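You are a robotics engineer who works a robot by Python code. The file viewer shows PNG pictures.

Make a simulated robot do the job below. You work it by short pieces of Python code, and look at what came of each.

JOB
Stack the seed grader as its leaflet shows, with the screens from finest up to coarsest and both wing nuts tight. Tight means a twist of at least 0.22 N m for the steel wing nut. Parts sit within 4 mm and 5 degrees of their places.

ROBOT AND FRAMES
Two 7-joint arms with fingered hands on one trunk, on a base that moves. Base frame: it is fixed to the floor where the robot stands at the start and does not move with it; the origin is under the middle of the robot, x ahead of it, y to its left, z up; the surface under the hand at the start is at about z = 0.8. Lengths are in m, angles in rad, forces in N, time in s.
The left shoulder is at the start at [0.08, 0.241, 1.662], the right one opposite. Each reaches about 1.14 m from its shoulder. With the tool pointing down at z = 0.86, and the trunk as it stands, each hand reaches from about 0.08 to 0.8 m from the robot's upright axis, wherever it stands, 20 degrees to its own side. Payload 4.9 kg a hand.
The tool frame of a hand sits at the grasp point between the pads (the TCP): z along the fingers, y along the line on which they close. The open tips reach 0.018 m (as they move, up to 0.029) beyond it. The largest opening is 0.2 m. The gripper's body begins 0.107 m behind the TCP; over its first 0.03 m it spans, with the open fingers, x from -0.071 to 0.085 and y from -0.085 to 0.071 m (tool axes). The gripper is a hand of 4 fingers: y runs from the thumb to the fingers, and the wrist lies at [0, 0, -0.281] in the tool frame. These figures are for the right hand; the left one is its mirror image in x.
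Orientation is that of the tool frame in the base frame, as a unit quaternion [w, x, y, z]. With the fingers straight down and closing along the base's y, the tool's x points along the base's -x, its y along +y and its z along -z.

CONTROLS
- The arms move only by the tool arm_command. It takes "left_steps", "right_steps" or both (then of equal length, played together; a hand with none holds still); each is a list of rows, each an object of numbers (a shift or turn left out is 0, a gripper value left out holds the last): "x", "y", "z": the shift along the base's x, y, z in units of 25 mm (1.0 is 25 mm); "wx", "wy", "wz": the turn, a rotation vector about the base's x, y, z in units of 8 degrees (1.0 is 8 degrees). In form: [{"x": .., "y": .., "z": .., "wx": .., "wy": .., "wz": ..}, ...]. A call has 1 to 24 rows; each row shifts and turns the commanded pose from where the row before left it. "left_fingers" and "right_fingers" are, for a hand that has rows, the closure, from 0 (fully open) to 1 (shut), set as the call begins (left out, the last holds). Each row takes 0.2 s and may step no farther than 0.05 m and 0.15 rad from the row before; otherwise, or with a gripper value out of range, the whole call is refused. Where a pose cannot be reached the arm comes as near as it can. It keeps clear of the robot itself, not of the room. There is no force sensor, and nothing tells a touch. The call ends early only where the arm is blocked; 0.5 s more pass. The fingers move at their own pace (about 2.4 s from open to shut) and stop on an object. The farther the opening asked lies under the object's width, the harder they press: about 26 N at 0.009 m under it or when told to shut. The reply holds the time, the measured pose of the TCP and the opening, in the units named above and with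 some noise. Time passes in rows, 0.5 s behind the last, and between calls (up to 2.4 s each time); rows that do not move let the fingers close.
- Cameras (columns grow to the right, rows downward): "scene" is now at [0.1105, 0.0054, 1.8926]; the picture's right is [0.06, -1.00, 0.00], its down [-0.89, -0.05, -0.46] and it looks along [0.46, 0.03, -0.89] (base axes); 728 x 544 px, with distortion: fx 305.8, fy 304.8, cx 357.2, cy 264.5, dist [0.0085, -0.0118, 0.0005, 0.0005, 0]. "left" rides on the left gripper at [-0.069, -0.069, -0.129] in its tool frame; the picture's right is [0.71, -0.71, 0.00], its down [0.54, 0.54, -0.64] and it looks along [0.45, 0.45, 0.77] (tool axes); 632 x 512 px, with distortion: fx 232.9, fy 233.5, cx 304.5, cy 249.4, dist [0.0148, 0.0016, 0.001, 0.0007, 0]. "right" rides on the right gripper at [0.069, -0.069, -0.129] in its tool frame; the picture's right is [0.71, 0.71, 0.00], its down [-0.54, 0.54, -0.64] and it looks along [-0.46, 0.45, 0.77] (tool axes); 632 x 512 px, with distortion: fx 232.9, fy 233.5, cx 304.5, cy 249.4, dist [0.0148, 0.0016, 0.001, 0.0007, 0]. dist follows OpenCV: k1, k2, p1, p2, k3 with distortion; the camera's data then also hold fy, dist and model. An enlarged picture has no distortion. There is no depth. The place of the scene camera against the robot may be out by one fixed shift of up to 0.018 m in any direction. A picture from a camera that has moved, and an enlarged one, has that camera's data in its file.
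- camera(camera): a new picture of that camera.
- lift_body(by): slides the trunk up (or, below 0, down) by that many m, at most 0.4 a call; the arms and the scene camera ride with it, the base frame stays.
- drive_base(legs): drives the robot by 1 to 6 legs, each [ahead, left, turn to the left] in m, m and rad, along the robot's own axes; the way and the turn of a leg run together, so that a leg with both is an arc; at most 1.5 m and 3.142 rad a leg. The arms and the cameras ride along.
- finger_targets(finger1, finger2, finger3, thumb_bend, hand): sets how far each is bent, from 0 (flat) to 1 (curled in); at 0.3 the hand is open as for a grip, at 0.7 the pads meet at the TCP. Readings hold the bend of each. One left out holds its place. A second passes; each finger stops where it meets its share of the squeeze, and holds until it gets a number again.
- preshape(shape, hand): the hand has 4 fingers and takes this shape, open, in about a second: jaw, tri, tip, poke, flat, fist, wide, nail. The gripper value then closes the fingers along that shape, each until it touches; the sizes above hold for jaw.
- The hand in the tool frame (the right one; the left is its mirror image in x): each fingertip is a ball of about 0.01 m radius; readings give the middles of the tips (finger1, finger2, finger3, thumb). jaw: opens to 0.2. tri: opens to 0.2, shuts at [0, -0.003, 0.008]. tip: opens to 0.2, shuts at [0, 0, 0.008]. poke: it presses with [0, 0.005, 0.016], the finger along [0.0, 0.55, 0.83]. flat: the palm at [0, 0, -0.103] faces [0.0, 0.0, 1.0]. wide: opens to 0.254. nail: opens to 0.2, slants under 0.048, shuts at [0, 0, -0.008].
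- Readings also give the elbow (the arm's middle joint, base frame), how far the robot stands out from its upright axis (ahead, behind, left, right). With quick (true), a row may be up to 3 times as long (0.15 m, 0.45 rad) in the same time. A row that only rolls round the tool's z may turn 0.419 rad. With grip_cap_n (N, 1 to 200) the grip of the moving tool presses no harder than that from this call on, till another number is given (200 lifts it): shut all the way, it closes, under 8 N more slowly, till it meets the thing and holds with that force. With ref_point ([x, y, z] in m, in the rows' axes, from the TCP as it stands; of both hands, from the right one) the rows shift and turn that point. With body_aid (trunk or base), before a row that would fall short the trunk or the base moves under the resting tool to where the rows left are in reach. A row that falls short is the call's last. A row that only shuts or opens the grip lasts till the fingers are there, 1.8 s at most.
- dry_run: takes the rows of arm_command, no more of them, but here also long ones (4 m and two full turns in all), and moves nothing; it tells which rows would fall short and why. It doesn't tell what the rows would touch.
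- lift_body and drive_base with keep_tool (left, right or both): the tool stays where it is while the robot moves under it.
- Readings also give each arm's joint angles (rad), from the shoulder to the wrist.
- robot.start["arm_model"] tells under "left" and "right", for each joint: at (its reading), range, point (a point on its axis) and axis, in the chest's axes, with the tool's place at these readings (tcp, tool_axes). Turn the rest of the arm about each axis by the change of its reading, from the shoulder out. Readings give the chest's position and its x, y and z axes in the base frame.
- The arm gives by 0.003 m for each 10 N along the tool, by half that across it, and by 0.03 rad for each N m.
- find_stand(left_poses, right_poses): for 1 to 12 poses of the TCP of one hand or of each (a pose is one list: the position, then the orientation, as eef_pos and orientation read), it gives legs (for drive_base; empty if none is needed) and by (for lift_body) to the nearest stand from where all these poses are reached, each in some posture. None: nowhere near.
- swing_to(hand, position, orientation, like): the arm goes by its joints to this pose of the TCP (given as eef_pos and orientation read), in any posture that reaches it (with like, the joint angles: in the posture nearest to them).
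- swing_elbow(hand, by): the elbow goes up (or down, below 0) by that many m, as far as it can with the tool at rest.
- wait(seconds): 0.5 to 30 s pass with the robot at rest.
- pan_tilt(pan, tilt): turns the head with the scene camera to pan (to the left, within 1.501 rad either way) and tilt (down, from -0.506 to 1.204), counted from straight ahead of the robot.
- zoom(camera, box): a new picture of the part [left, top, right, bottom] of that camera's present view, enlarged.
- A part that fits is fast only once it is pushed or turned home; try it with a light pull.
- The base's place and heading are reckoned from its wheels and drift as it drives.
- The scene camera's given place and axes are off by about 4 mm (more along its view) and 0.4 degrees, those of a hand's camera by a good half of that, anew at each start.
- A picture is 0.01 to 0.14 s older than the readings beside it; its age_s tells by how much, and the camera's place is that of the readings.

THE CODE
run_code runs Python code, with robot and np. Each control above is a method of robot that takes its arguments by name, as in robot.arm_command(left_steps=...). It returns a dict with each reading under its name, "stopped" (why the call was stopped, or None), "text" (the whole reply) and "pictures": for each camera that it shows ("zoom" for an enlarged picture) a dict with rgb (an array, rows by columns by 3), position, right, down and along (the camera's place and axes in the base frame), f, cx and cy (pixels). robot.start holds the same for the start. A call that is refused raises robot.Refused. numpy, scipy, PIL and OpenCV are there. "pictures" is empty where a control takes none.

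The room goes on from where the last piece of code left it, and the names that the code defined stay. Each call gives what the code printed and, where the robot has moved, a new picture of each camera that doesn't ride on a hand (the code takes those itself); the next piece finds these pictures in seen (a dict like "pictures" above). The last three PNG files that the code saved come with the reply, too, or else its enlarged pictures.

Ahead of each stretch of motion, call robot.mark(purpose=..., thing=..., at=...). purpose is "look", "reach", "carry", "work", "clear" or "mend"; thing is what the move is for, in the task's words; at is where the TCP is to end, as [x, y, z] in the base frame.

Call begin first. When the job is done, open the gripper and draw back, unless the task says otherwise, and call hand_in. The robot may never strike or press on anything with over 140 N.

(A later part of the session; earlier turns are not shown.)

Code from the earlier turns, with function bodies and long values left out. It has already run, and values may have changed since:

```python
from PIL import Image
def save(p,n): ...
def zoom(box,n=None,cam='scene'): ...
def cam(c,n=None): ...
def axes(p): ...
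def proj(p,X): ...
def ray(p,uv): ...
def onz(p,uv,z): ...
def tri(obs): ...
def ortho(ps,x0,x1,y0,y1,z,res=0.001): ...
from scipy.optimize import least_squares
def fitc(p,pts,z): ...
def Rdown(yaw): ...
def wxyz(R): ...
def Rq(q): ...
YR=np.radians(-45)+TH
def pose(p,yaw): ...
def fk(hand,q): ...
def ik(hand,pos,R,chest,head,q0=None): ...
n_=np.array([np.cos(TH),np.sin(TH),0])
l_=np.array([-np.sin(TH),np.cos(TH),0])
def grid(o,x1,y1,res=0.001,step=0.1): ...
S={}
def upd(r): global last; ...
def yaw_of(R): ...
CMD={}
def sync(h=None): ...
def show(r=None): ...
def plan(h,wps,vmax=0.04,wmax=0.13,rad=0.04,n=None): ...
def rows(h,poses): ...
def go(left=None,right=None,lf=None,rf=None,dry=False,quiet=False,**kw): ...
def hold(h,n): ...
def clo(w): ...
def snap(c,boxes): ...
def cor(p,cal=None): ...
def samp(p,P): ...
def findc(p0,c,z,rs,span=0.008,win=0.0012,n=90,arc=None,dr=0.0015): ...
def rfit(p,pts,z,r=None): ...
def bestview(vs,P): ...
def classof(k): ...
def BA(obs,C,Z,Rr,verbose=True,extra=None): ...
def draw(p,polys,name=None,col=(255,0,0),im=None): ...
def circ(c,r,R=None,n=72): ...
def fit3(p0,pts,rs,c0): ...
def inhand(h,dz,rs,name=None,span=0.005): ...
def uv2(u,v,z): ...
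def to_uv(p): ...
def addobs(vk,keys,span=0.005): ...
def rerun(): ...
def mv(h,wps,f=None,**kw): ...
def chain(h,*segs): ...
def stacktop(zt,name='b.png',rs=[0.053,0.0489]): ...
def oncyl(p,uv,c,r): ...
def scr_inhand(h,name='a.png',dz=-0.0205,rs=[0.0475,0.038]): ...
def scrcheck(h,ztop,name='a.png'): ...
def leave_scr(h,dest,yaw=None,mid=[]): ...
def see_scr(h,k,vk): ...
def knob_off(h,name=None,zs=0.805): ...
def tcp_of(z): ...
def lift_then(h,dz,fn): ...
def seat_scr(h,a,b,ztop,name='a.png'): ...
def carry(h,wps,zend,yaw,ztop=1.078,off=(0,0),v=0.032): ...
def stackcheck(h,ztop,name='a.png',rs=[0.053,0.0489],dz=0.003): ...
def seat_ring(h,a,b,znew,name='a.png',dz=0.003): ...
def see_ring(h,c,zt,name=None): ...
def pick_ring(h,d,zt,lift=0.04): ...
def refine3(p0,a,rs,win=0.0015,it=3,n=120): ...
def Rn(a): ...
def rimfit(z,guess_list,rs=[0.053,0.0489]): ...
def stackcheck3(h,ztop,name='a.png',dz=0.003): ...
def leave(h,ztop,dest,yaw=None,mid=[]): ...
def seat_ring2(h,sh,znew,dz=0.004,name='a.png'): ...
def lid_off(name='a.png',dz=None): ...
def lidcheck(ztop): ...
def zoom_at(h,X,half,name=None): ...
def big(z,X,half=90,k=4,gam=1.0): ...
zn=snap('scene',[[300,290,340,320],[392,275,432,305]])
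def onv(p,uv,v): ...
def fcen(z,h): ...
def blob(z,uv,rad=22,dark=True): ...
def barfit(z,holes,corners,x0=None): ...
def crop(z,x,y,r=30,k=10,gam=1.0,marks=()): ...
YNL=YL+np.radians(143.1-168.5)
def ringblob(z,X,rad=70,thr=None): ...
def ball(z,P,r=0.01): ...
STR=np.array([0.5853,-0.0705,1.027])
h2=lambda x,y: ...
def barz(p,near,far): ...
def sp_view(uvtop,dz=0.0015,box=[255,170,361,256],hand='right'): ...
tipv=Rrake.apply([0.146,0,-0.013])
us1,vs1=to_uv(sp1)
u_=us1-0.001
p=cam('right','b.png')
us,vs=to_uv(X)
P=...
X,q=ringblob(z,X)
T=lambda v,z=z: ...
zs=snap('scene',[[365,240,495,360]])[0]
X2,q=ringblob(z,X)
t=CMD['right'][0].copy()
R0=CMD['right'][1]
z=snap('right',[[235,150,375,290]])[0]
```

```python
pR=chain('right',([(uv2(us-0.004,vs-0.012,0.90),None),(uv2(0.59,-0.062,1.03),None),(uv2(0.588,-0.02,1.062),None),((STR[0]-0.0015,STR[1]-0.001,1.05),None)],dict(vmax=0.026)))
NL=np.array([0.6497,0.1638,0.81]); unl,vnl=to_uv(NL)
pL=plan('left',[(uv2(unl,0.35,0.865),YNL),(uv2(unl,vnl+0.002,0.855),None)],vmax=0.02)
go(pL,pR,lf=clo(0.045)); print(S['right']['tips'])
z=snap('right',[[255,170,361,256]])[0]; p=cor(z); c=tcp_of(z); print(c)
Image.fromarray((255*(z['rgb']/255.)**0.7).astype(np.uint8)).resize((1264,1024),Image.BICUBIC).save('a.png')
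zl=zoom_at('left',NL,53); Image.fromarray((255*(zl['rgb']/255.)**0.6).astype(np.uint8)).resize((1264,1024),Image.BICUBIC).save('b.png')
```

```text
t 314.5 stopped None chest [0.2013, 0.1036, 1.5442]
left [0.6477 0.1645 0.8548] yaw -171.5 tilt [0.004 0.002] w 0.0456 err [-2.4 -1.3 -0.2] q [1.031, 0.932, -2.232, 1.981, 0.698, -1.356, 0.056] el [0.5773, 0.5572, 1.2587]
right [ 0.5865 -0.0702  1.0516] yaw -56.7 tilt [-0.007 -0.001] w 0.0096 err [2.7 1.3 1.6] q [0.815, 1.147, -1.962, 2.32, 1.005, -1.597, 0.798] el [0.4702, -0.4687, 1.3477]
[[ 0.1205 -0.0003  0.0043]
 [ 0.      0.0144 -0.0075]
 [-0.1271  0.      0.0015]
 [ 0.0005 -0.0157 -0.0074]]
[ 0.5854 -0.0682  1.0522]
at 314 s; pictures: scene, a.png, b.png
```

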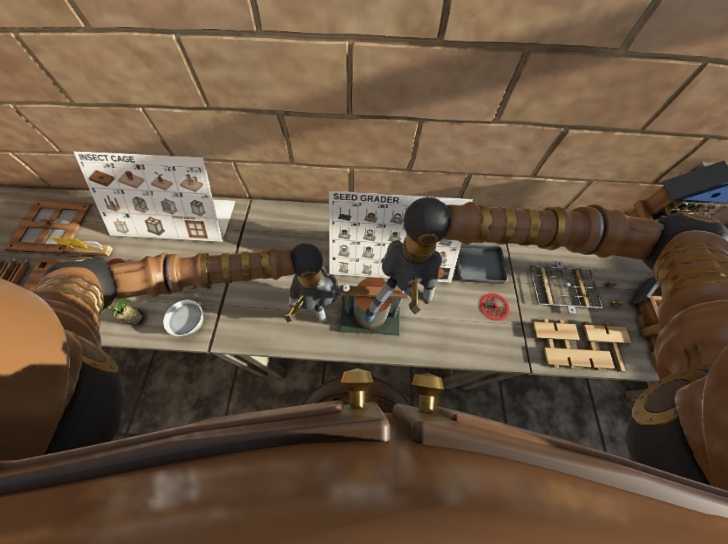

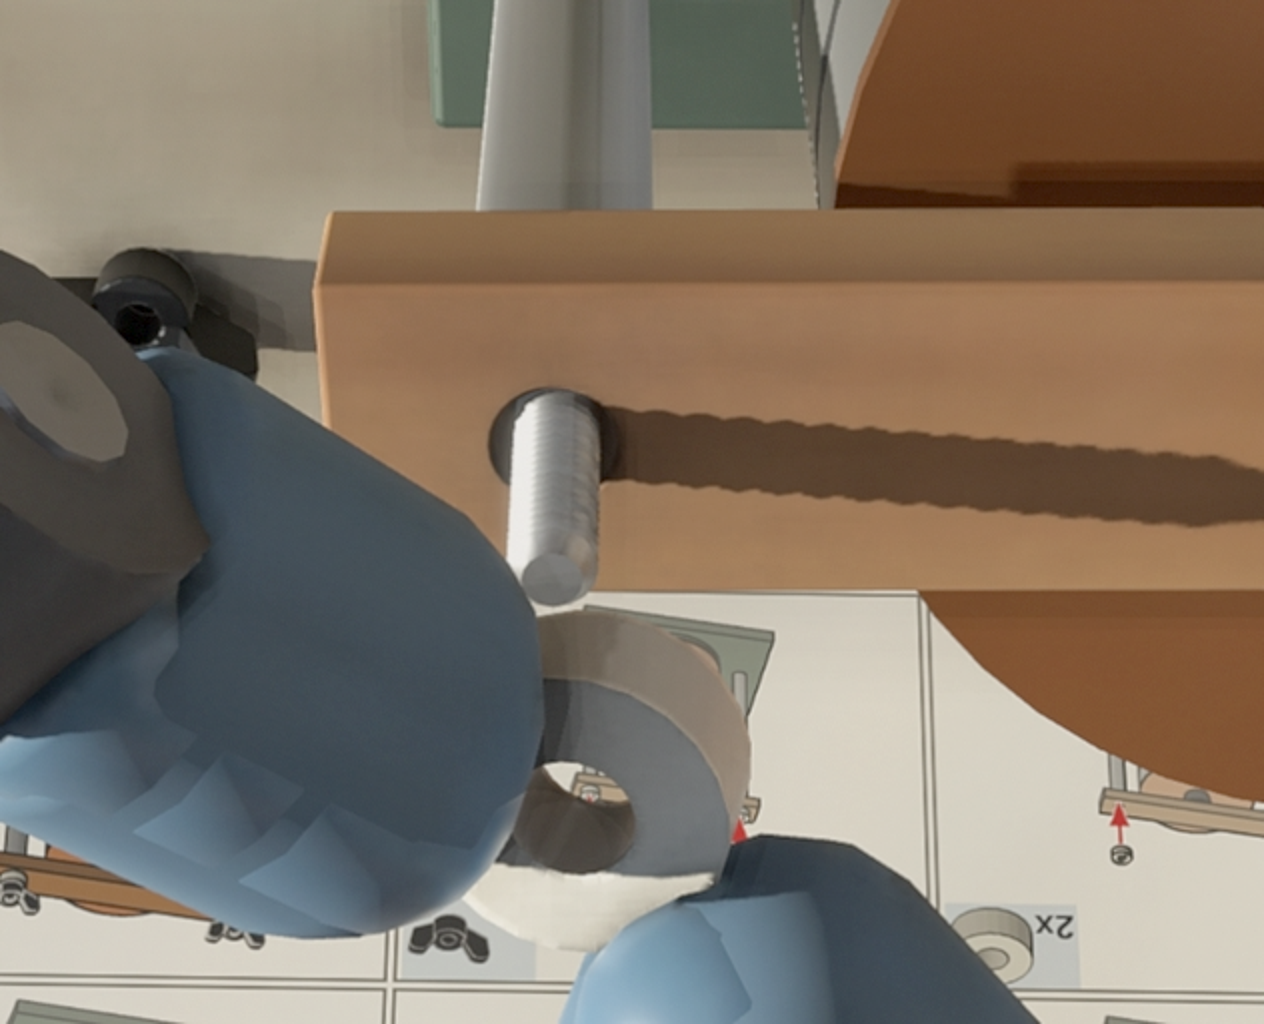

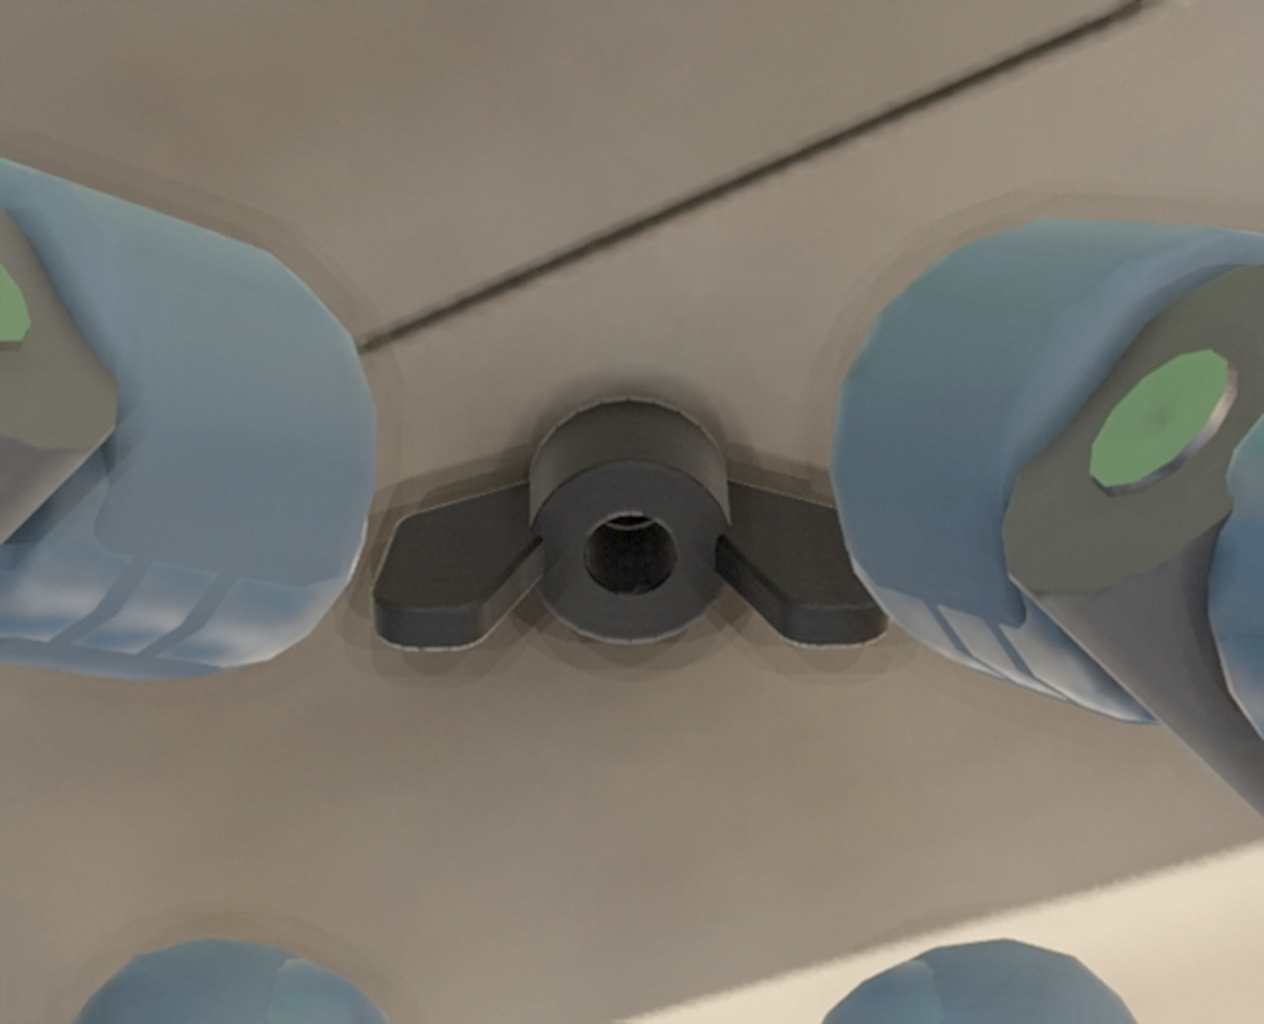

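```python
def cylfit(z,sets,x0):
    """sets: list of (pixels, radius, depth under the top face)"""
    p=cor(z); o=p['position']; ds=[ray(p,np.array(s[0],float)) for s in sets]
    def g(a):
        n=np.array([a[3],a[4],1.]); n/=np.linalg.norm(n); out=[]
        for d,s in zip(ds,sets):
            c=a[:3]-s[2]*n; P=o+d*(((c-o)@n)/(d@n))[:,None]; out.append((np.linalg.norm(P-c,axis=1)-s[1])*1000)
        out.append([(a[2]-x0[2])*1000*0.15]); return np.concatenate(out)
    s=least_squares(g,x0,x_scale=[.001,.001,.001,.01,.01]); return s.x,np.sqrt(np.mean(s.fun**2))
H2=lambda L:[h2(*q) for q in L]
sets=[(H2([(565,678),(640,698),(700,755),(730,830),(715,880),(580,950),(500,930),(465,897)]),0.0087,0),
      (H2([(570,762),(620,785),(634,825),(580,873),(530,853)]),0.0038,0),
      (H2([(545,616),(600,610),(680,640),(730,692),(750,760)]),0.0088,0.008),
      (H2([(560,788),(590,800),(625,802)]),0.0037,0.008)]
a,e=cylfit(z,sets,np.r_[c+[0,0,0.0015],0,0]); print(a,e,np.round((a[:3]-c)*1000,1),np.degrees(np.hypot(*a[3:])))
nrm=np.array([a[3],a[4],1.]); nrm/=np.linalg.norm(nrm)
im=draw(z,[circ(a[:3],0.0087,Rn(a)),circ(a[:3],0.0038,Rn(a)),circ(a[:3]-0.008*nrm,0.0088,Rn(a)),circ(a[:3]-0.008*nrm,0.0037,Rn(a))],im=(255*(z['rgb']/255.)**0.7).astype(np.uint8))
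Image.fromarray(im).resize((1264,1024),Image.BICUBIC).save('a.png')
print('bar z',barz(p,h2(450,284),h2(600,590)),np.linalg.norm(onz(p,h2(555,284),1.0095)-onz(p,h2(555,590),1.0095)))
for zt in(1.027,1.029): print(onz(p,h2(552,579),zt))
print(onz(p,h2(556,443),1.0095))
```

```text
[ 0.5837 -0.0671  1.056  -0.1495 -0.1683] 0.17112406919082182 [-1.7  1.1  3.8] 12.897583218704314
bar z 1.0199999999999978 0.023943795740348838
[ 0.586  -0.0693  1.027 ]
[ 0.5848 -0.069   1.029 ]
[ 0.586  -0.0693  1.0095]
at 314 s; pictures: a.png
```

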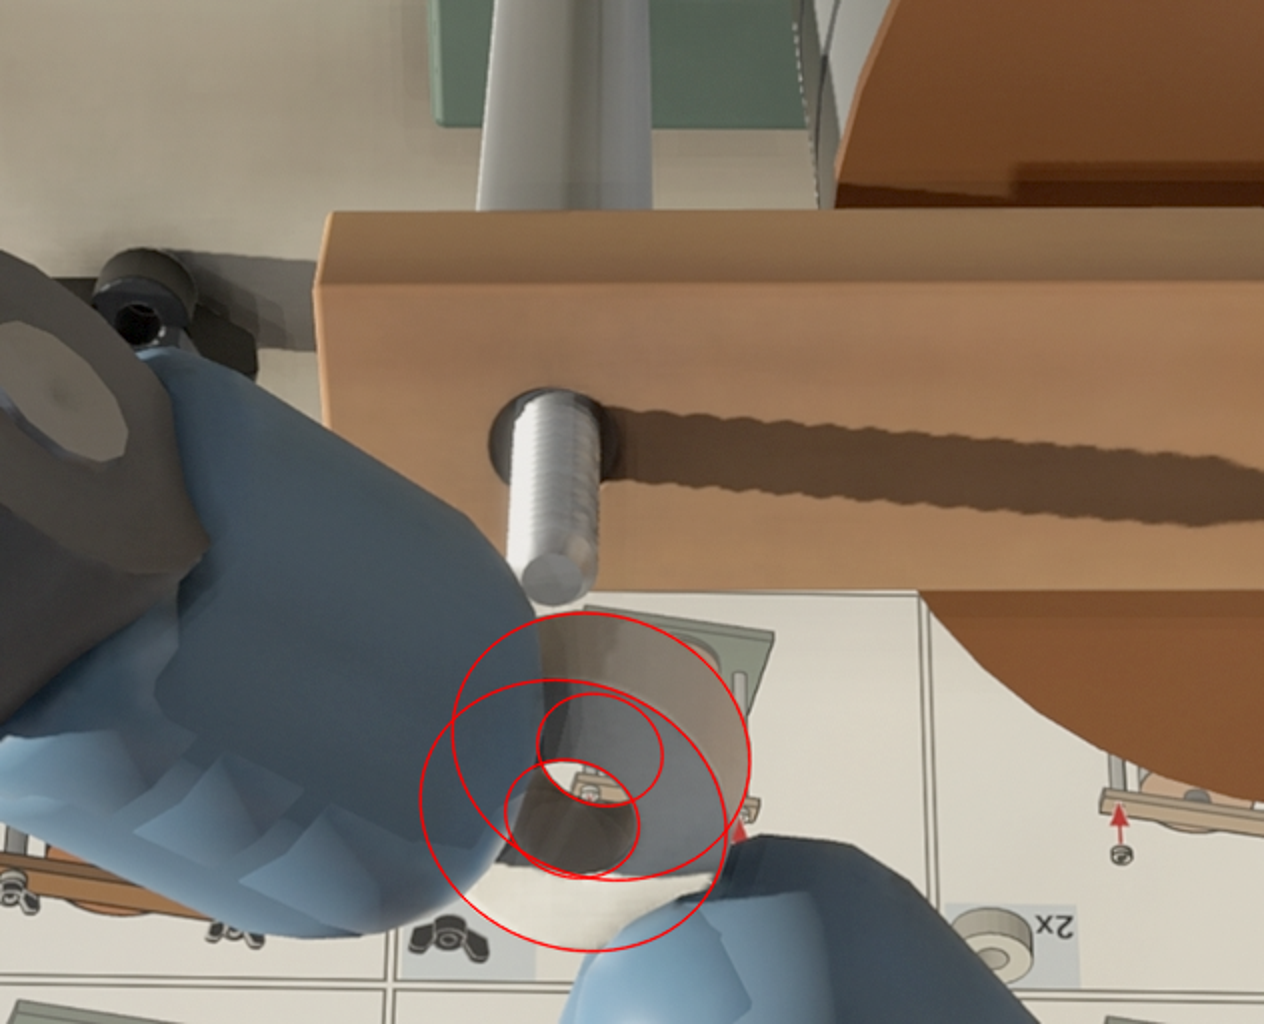

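```python
a_sp=a.copy(); Rc=Rn(a).inv(); rel=a[:3]-c
newc=np.array([0.5858,-0.0693,1.0415])
t=CMD['right'][0]+(newc-Rc.apply(rel))-c
mv('right',[(t+[0,0,0.003],Rc*CMD['right'][1]),(t,None)],wmax=0.07,vmax=0.006,extra=1)
def sp_view2(sets,box=[255,170,361,256]):
    z=snap('right',[box])[0]; p=cor(z); c=tcp_of(z)
    a,e=cylfit(z,sets,np.r_[c+Rc.apply(rel),0,0]); print('TCP',c,'spacer',a,e)
    im=draw(z,[circ([a[0],a[1],1.0095],0.0042),circ([a[0],a[1],1.0095],0.003),circ(a[:3],0.0087,Rn(a))],im=(255*(z['rgb']/255.)**0.7).astype(np.uint8))
    Image.fromarray(im).resize((1264,1024),Image.BICUBIC).save('a.png'); return z,p,a
z,p,a=sp_view2(sets)
```

```text
t 315.7 stopped None chest [0.2016, 0.1038, 1.5442]
left [0.6477 0.1646 0.8547] yaw -171.5 tilt [0.004 0.002] w 0.0456 err [-2.4 -1.2 -0.3] q [1.031, 0.932, -2.232, 1.981, 0.698, -1.356, 0.056] el [0.582, 0.5584, 1.2588]
right [ 0.587  -0.0727  1.0364] yaw -55.9 tilt [-0.152 -0.162] w 0.0096 err [1.6 1.6 0.9] q [0.66, 1.145, -1.929, 2.169, 1.14, -1.728, 0.813] el [0.5188, -0.4268, 1.3475]
TCP [ 0.586  -0.0737  1.0369] spacer [ 0.5846 -0.0718  1.0413  0.0047 -0.0038] 0.14954336341373278
at 316 s; pictures: scene, a.png
```

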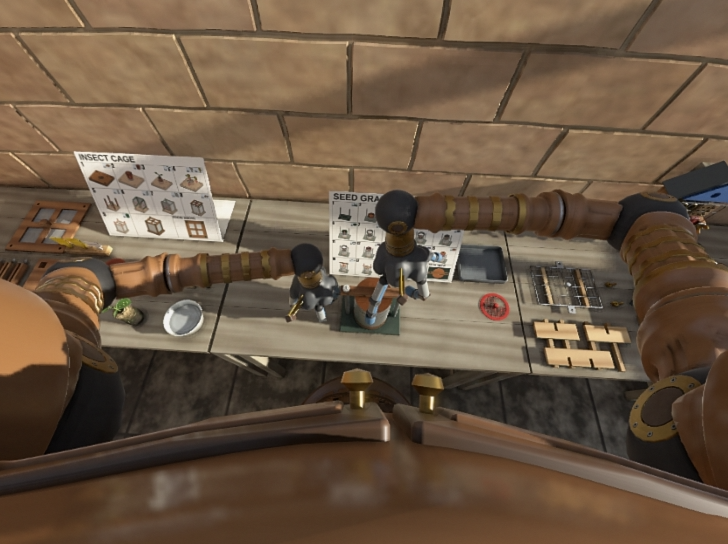

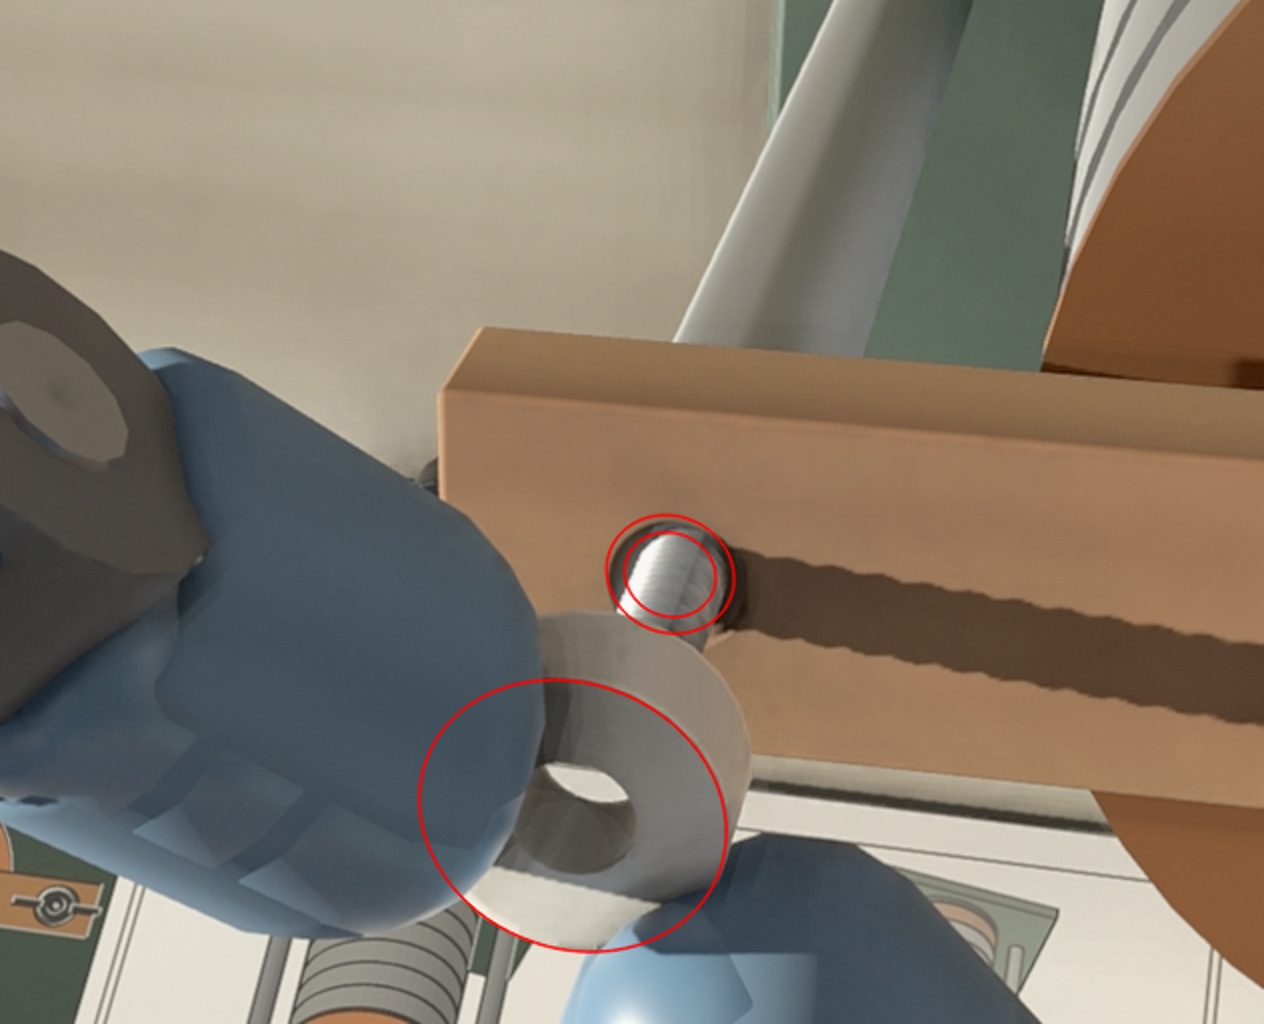

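```python
t=CMD['right'][0]+0.0005*l_+0.0005*n_
mv('right',[(t+[0,0,-0.004],None),(t+[0,0,-0.0135],None)],vmax=0.0035,extra=1)
z,p,a=sp_view2(sets)
```

```text
t 317.0 stopped None chest [0.2008, 0.1037, 1.5442]
left [0.6474 0.1646 0.8549] yaw -171.5 tilt [0.004 0.002] w 0.0456 err [-2.7 -1.2 -0.1] q [1.031, 0.932, -2.232, 1.981, 0.698, -1.356, 0.056] el [0.576, 0.5562, 1.2582]
right [ 0.5882 -0.073   1.0231] yaw -55.9 tilt [-0.15  -0.163] w 0.0092 err [2.2 0.9 1.1] q [0.66, 1.133, -1.946, 2.147, 1.119, -1.712, 0.799] el [0.5149, -0.426, 1.3387]
TCP [ 0.5884 -0.0727  1.0239] spacer [ 0.5869 -0.0709  1.0284  0.0001 -0.006 ] 0.149531697131083
at 317 s; pictures: scene, a.png
```

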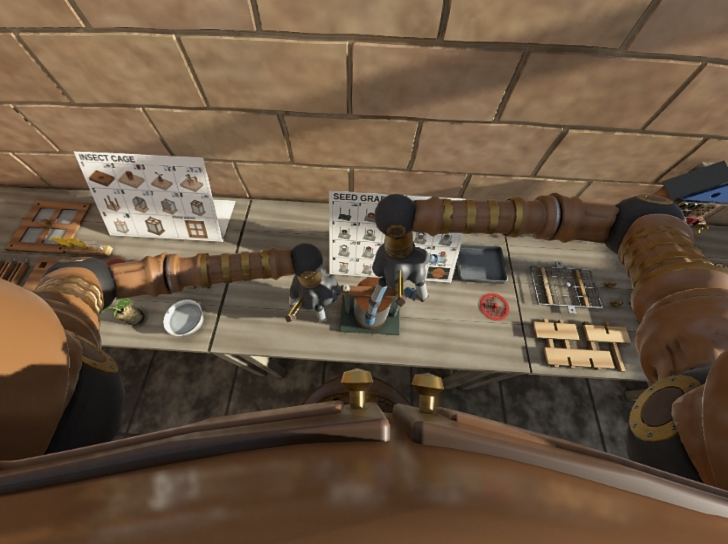

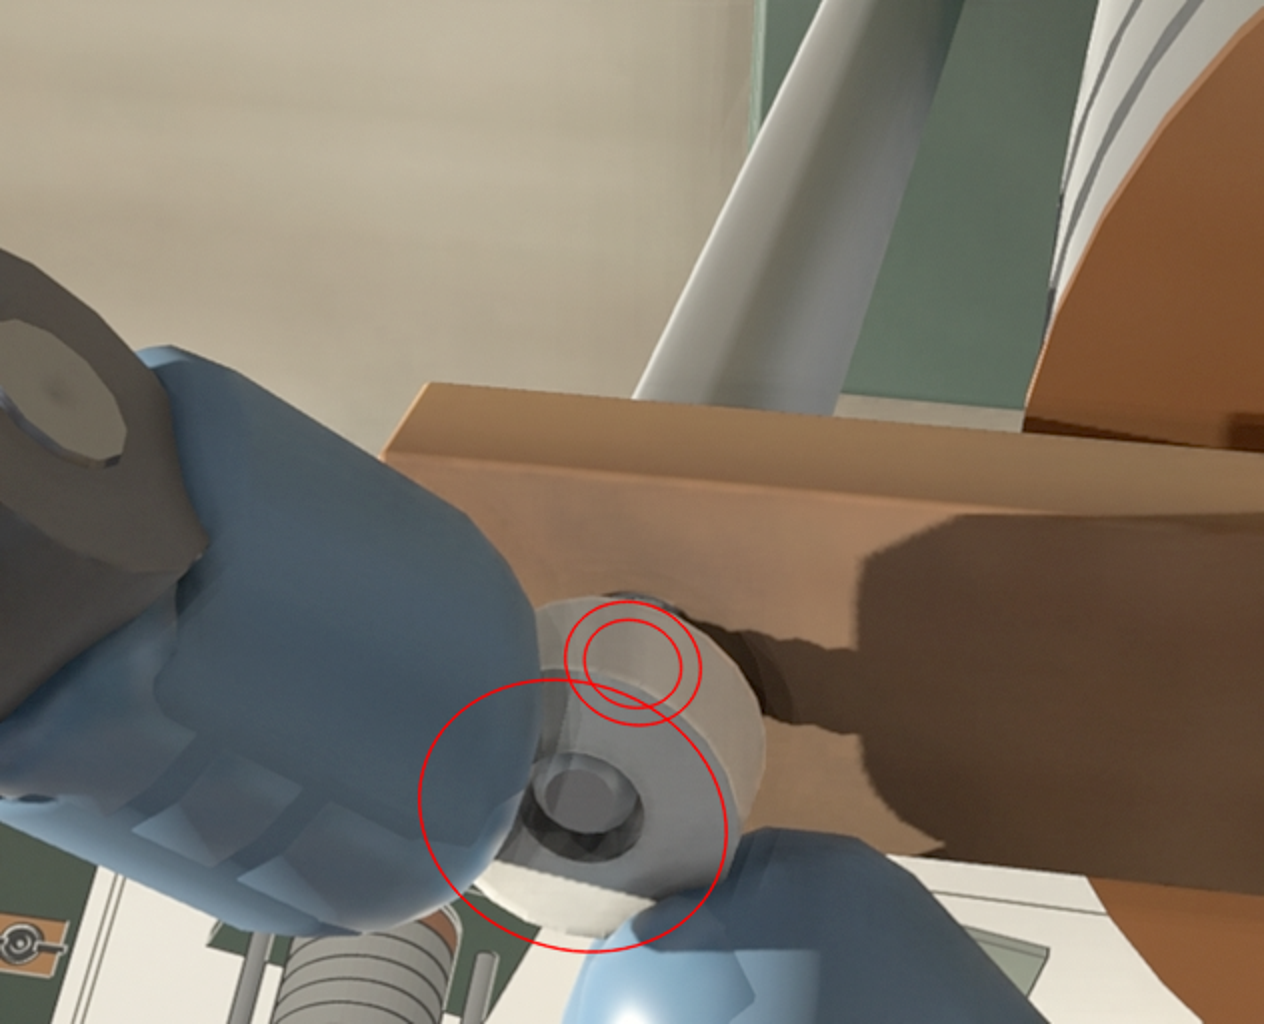

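```python
t=CMD['right'][0]+[0,0,-0.0045]-0.0005*n_
mv('right',[(t,None)],n=2,quiet=True)
robot.mark(purpose='clear',thing='second spacer',at=[0.585,-0.0705,1.07])
go(right=hold('right',3),rf=clo(0.038)); 
z=snap('right',[[255,170,361,256]])[0]; save(z,'a.png')
pn=cor(zn[1]); A=onz(pn,(303,235),0.817); B=onz(pn,(447,272),0.817); NR=onz(pn,(369,267),0.810); angR=np.degrees(np.arctan2(*(A-B)[1::-1])); print(A,B,NR,to_uv(NR),angR)
zl=zoom_at('left',NL,53); pl_=cor(zl)
Image.fromarray((255*(zl['rgb']/255.)**0.6).astype(np.uint8)).resize((1264,1024),Image.BICUBIC).save('b.png')
```

```text
t 319.5 stopped None chest [0.2014, 0.1036, 1.5442]
left [0.6477 0.1645 0.8548] yaw -171.5 tilt [0.004 0.002] w 0.0456 err [-2.4 -1.3 -0.2] q [1.031, 0.932, -2.232, 1.981, 0.698, -1.356, 0.056] el [0.5788, 0.5578, 1.2562]
right [ 0.5882 -0.0731  1.019 ] yaw -55.9 tilt [-0.15  -0.163] w 0.0378 err [2.7 0.7 1.5] q [0.661, 1.129, -1.955, 2.142, 1.11, -1.707, 0.798] el [0.5124, -0.427, 1.34]
[ 0.6716 -0.1378  0.817 ] [ 0.658  -0.1686  0.817 ] [ 0.6644 -0.1529  0.81  ] [ 0.6815 -0.0174] 66.21264314984812
at 320 s; pictures: scene, a.png, b.png
```

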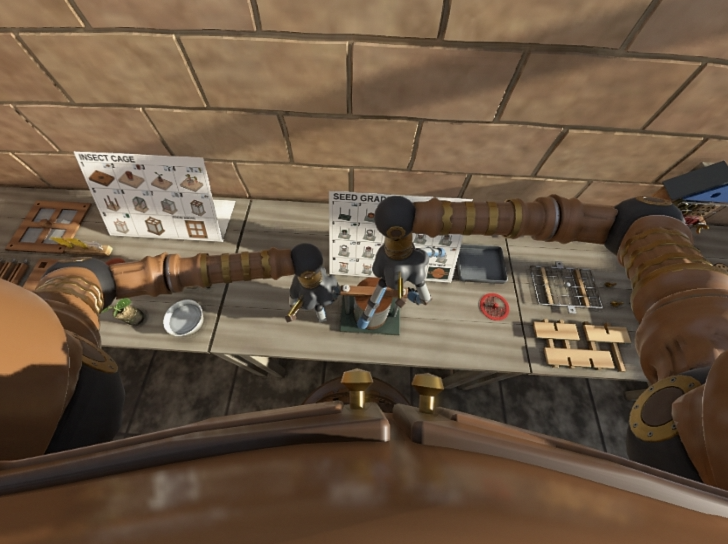

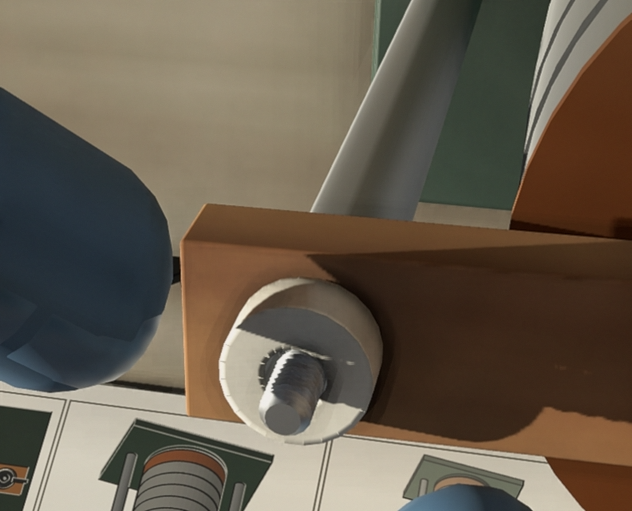

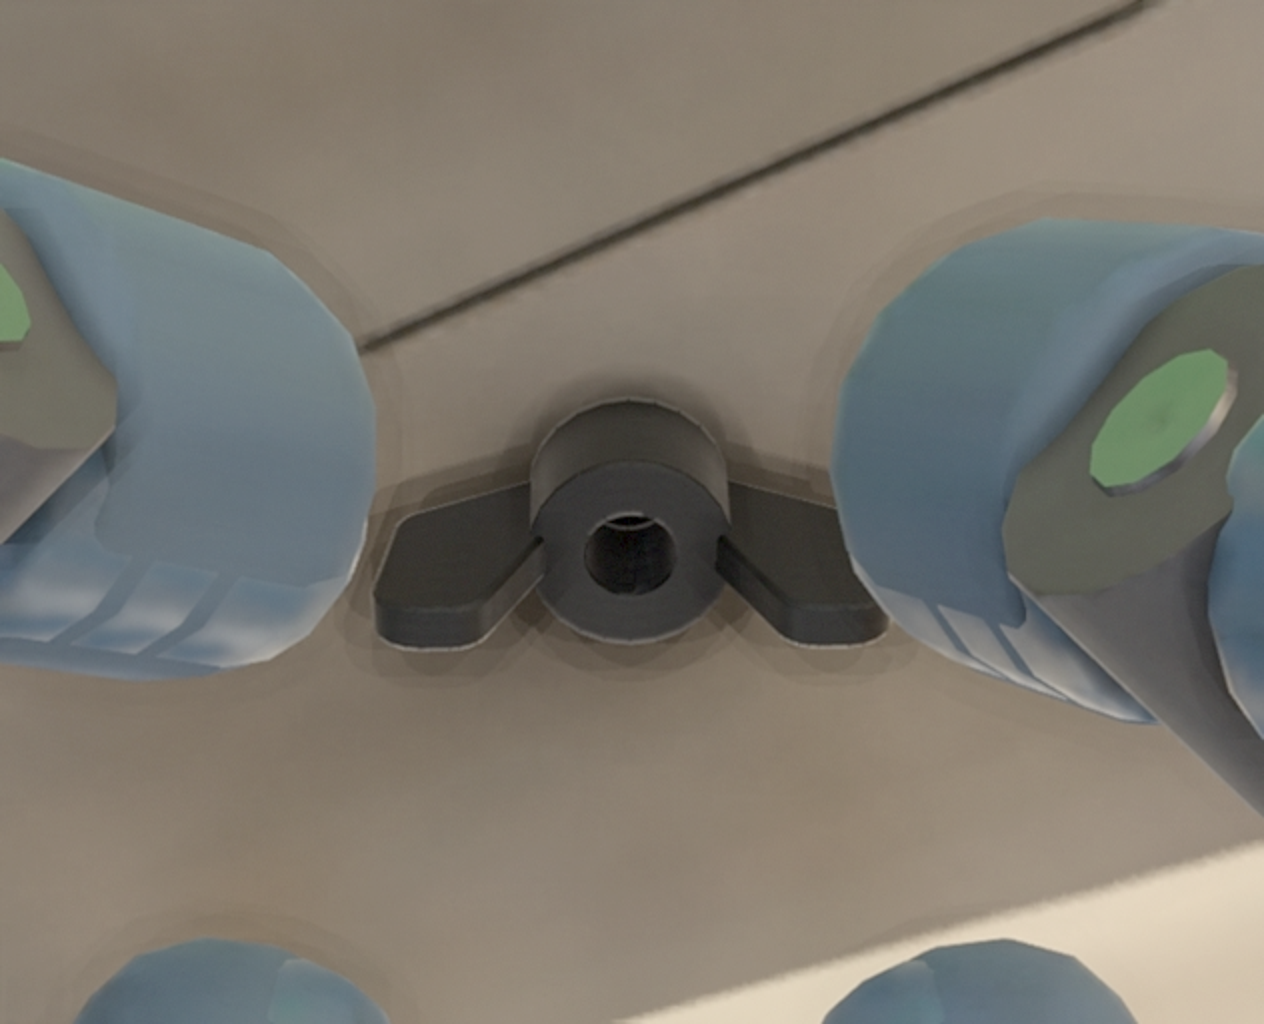

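```python
Xn=onz(pl_,h2(630,554),0.810); dn=Xn-fcen(zl,'left'); print(Xn,np.round(dn*1000,1),fitc(pl_,H2([(630,461),(630,643),(533,540),(728,540)]),0.810))
YNR=YR+np.radians(246.2-168.5)
t=CMD['right'][0]
pR=chain('right',([((t[0],t[1],1.06),YR),(uv2(0.59,0.0,1.072),None),(uv2(0.60,-0.15,1.05),YR+0.5),(uv2(0.60,-0.16,0.96),YNR)],{}))
t=CMD['left'][0]+np.r_[dn[:2],0]
pL=chain('left',([((t[0],t[1],0.83),None),((t[0],t[1],0.8175),None)],dict(vmax=0.008)))
robot.mark(purpose='reach',thing='left wing nut',at=[float(t[0]),float(t[1]),0.818])
go(pL,pR,lf=clo(0.034))
r=upd(robot.preshape(shape='jaw',hand='right'))
zl=snap('left',[[255,185,361,271]])[0]; Image.fromarray((255*(zl['rgb']/255.)**0.6).astype(np.uint8)).resize((1264,1024),Image.BICUBIC).save('a.png'); print(tcp_of(zl),S['left']['tips'])
```

```text
[0.6514 0.1619 0.81  ] [  4.    0.1 -46.6] (array([0.6514, 0.1619]), np.float64(0.007462502011128311), np.float64(0.00021731914582848934))
t 323.6 stopped None chest [0.2016, 0.1017, 1.5422]
left [0.6524 0.1637 0.8196] yaw -171.5 tilt [0.004 0.002] w 0.0347 err [-1.7 -2.2  2.1] q [1.021, 0.902, -2.253, 1.892, 0.679, -1.295, 0.028] el [0.5754, 0.5469, 1.2464]
right [ 0.5576 -0.2754  0.9629] yaw 21.2 tilt [-0.006 -0.001] w 0.0378 err [1.5 1.  2.9] q [1.103, 1.48, -2.347, 2.206, 0.972, -1.04, -0.833] el [0.3735, -0.5656, 1.4734]
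[0.6516 0.1633 0.8201] [[-0.026  -0.0001  0.0082]
 [-0.0004  0.0255  0.0081]
 [ 0.0267  0.0004  0.008 ]
 [-0.0006 -0.0269  0.0087]]
at 325 s; pictures: scene, a.png
```

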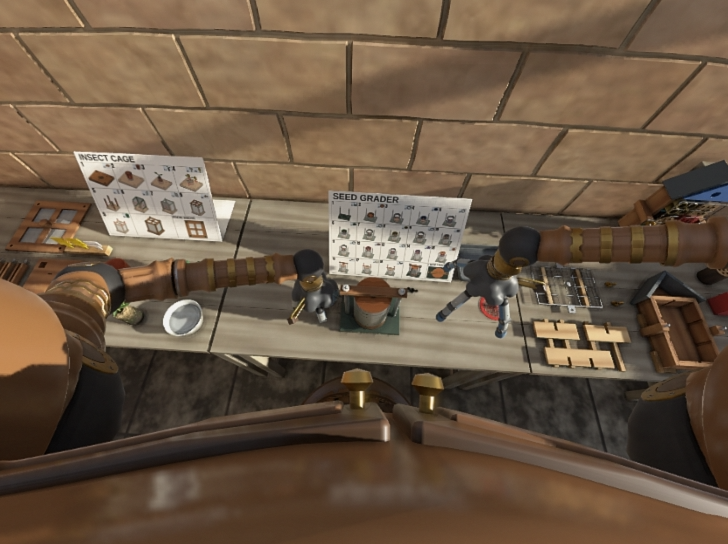

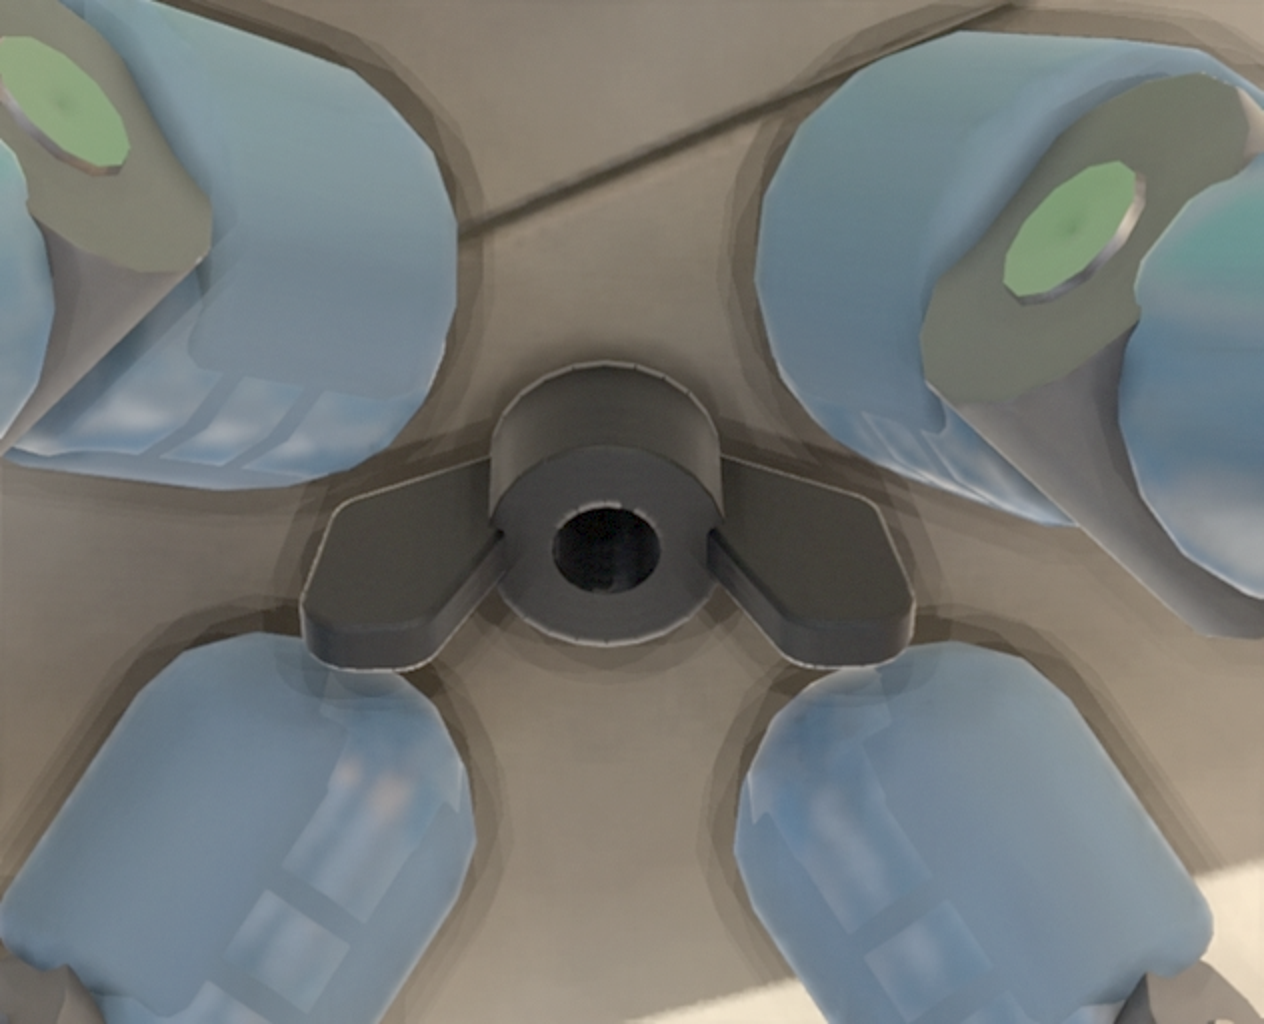

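```python
show()
print(CMD['left'], yaw_of(CMD['left'][1]))
import inspect
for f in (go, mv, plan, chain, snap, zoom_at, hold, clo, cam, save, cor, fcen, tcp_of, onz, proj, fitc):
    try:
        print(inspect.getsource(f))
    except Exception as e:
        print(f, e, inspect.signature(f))
z=snap('left',[[255,185,361,271]])
p=cam('left','left_now')
```

```text
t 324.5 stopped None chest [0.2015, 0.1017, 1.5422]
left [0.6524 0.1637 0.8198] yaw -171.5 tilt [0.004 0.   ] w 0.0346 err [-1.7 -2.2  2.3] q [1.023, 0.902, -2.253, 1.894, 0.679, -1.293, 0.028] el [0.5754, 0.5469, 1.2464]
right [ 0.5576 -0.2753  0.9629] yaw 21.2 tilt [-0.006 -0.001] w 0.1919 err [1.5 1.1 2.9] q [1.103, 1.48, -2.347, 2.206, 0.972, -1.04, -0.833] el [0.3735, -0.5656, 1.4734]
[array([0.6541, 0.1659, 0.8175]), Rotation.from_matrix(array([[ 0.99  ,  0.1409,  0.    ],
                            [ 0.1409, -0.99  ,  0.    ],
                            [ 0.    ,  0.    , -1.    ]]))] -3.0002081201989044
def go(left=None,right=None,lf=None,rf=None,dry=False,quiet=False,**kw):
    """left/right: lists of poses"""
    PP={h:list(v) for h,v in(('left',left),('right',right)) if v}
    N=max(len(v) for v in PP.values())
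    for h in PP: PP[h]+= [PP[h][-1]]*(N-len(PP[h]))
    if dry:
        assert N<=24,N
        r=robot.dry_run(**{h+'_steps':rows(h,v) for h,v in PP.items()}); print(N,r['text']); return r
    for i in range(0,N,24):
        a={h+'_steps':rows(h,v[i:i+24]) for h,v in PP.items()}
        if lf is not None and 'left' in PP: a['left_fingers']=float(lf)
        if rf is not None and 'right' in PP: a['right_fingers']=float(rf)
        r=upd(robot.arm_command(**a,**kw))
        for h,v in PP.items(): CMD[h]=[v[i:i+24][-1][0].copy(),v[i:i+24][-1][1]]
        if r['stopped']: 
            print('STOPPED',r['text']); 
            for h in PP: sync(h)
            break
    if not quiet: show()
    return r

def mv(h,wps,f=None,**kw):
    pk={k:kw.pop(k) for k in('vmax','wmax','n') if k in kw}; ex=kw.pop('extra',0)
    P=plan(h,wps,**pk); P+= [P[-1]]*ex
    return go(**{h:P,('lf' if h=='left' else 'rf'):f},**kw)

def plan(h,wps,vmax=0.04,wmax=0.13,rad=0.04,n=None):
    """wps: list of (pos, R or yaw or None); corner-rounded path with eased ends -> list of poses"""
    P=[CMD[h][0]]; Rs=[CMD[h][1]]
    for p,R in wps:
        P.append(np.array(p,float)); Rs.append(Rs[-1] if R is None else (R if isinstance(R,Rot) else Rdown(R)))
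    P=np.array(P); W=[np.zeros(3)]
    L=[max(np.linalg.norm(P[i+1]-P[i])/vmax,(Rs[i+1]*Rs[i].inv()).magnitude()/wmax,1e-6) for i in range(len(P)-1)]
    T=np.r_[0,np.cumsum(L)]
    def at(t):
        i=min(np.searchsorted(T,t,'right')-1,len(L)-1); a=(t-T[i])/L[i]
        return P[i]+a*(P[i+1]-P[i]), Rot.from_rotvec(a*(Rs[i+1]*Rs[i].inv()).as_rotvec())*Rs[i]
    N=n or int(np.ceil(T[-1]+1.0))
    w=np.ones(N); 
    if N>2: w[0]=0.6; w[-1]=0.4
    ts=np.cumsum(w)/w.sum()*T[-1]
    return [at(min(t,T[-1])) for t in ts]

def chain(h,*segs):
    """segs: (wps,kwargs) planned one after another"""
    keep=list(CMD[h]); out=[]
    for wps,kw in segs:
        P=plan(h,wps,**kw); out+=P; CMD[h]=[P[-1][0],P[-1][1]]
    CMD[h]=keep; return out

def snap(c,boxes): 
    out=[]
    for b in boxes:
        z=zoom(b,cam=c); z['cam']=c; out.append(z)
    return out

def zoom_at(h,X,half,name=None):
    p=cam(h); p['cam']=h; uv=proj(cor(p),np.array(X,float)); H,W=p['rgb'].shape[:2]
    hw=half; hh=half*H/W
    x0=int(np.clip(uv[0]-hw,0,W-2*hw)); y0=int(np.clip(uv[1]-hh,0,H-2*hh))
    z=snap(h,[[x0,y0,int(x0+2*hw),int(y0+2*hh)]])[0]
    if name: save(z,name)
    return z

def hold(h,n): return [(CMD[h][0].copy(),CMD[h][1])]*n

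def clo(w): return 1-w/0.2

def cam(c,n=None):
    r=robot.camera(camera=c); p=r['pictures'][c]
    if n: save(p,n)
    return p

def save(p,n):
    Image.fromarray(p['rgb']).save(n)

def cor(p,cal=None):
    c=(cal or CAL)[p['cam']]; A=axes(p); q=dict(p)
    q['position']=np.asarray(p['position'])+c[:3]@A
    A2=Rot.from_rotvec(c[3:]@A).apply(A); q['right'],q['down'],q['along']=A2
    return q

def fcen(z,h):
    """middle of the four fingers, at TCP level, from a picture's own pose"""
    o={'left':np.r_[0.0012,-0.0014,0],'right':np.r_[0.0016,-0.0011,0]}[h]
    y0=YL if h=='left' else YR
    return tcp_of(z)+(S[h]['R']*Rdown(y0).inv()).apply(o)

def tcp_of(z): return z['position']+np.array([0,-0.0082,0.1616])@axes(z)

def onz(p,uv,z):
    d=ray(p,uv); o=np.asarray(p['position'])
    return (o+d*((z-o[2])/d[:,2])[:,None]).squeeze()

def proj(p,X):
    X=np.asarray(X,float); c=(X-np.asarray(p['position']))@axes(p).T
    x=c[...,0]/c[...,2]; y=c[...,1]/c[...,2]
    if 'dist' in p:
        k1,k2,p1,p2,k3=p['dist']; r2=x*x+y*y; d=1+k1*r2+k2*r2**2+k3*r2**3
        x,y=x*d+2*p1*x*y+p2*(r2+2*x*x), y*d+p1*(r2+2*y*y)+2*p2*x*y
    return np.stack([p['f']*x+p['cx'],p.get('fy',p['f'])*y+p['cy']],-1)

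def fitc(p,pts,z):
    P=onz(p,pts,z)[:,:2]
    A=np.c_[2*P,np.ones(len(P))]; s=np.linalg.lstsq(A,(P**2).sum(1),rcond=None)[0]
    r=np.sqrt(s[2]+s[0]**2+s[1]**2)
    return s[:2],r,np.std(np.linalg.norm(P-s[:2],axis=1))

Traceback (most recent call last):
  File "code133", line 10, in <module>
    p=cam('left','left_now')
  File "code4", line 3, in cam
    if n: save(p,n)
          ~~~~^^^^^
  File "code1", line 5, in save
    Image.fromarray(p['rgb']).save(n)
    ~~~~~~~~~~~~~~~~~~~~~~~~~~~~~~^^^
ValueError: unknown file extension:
at 325 s; pictures: 542_zoom.png
```

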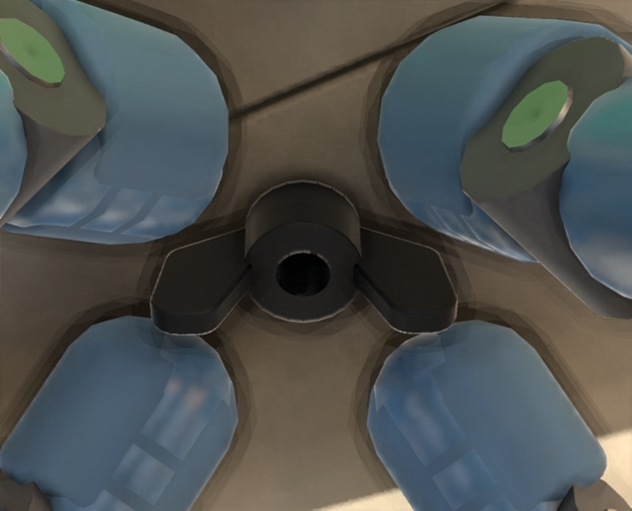

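```python
print(S['left']['tips'])
robot.mark(purpose="reach",thing="left wing nut",at=[0.6524,0.1637,0.819])
r=go(left=hold('left',4),lf=1.0,grip_cap_n=20)
print(r['text'])
z=snap('left',[[255,185,361,271]])
```

```text
[[-0.026  -0.0001  0.0082]
 [-0.0004  0.0255  0.0081]
 [ 0.0267  0.0004  0.008 ]
 [-0.0006 -0.0269  0.0087]]
t 326.7 stopped None chest [0.2001, 0.1033, 1.5428]
left [0.6525 0.1644 0.8225] yaw -171.5 tilt [0.006 0.002] w 0.0096 err [-1.6 -1.5  5. ] q [1.021, 0.904, -2.25, 1.897, 0.681, -1.299, 0.03] el [0.5757, 0.5482, 1.2479]
right [ 0.5575 -0.2754  0.9628] yaw 21.2 tilt [-0.006 -0.001] w 0.1991 err [1.4 1.  2.8] q [1.101, 1.48, -2.347, 2.204, 0.972, -1.04, -0.834] el [0.3735, -0.5656, 1.4734]
t: 326.7
left_eef_pos: [0.6525, 0.1644, 0.8225]
left_orientation: [-0.001, 0.997, 0.074, 0.003]
left_width: 0.0096
left_shape: jaw
left_bend: [0.71, 0.7, 0.71, 0.68]
left_fingertips: [[-0.0097, -0.0017, 0.0052], [-0.0004, 0.01, 0.0072], [0.0087, 0.0019, 0.0063], [0.0003, -0.0135, 0.0071]]
left_joint angles: [1.021, 0.904, -2.25, 1.897, 0.681, -1.299, 0.03]
left_elbow: [0.5757, 0.5482, 1.2479]
right_eef_pos: [0.5575, -0.2754, 0.9628]
right_orientation: [-0.003, -0.184, 0.983, 0.0]
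right_width: 0.1991
right_shape: jaw
right_bend: [0.3, 0.3, 0.3, 0.3]
right_fingertips: [[0.1102, -0.0003, 0.0086], [-0.0001, 0.1103, 0.0091], [-0.11, 0.0004, 0.0079], [0.0, -0.109, 0.0081]]
right_joint angles: [1.101, 1.48, -2.347, 2.204, 0.972, -1.04, -0.834]
right_elbow: [0.3735, -0.5656, 1.4734]
left joints allow a turn about the tool's z of: [3.491, -3.665]
trunk travel left (down, up): [-0.56, 0.28]
robot x, y, heading: [0.1996, 0.1063, -0.198]
stands out: [0.538, 0.3, 0.586, 0.71]
chest position: [0.2001, 0.1033, 1.5428]
chest axes: [[0.98, -0.1991, -0.0029], [0.1991, 0.98, 0.0009], [0.0027, -0.0014, 1.0]]
head pan, tilt: [0.061, 1.091]
at 327 s; pictures: scene, 545_zoom.png
```

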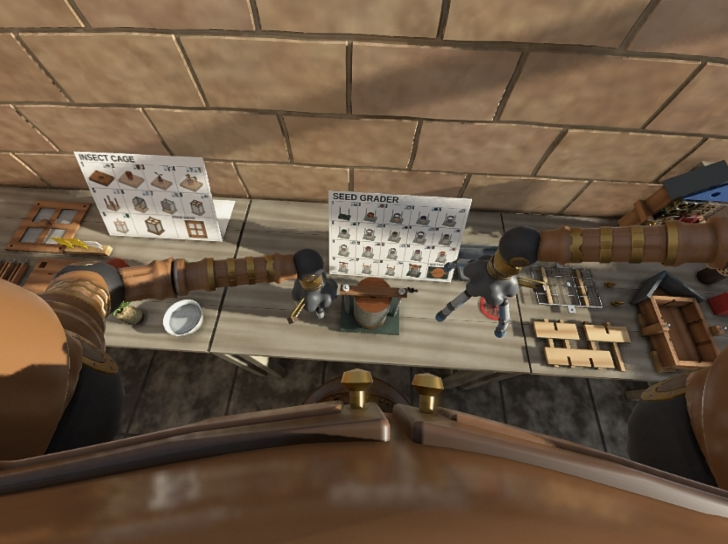

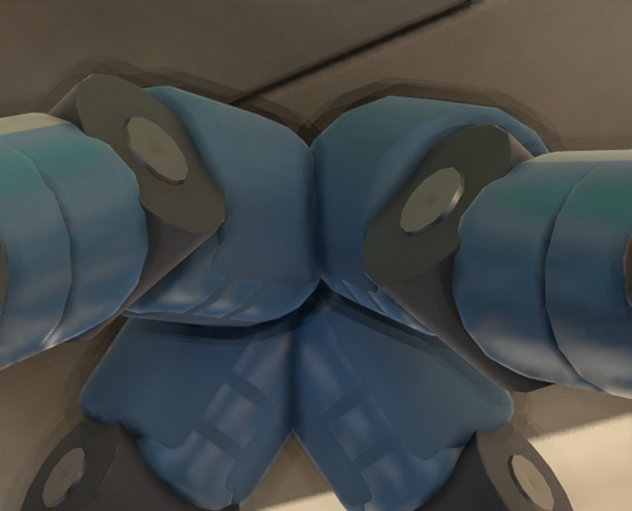

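```python
p=cam('left','left_now.png')
z=snap('scene',[[270,260,360,328]])
save(z[0],'sc.png')
z2=snap('left',[[200,130,420,308]]); save(z2[0],'lz.png')
```

```text
at 327 s; pictures: left_now.png, sc.png, lz.png
```

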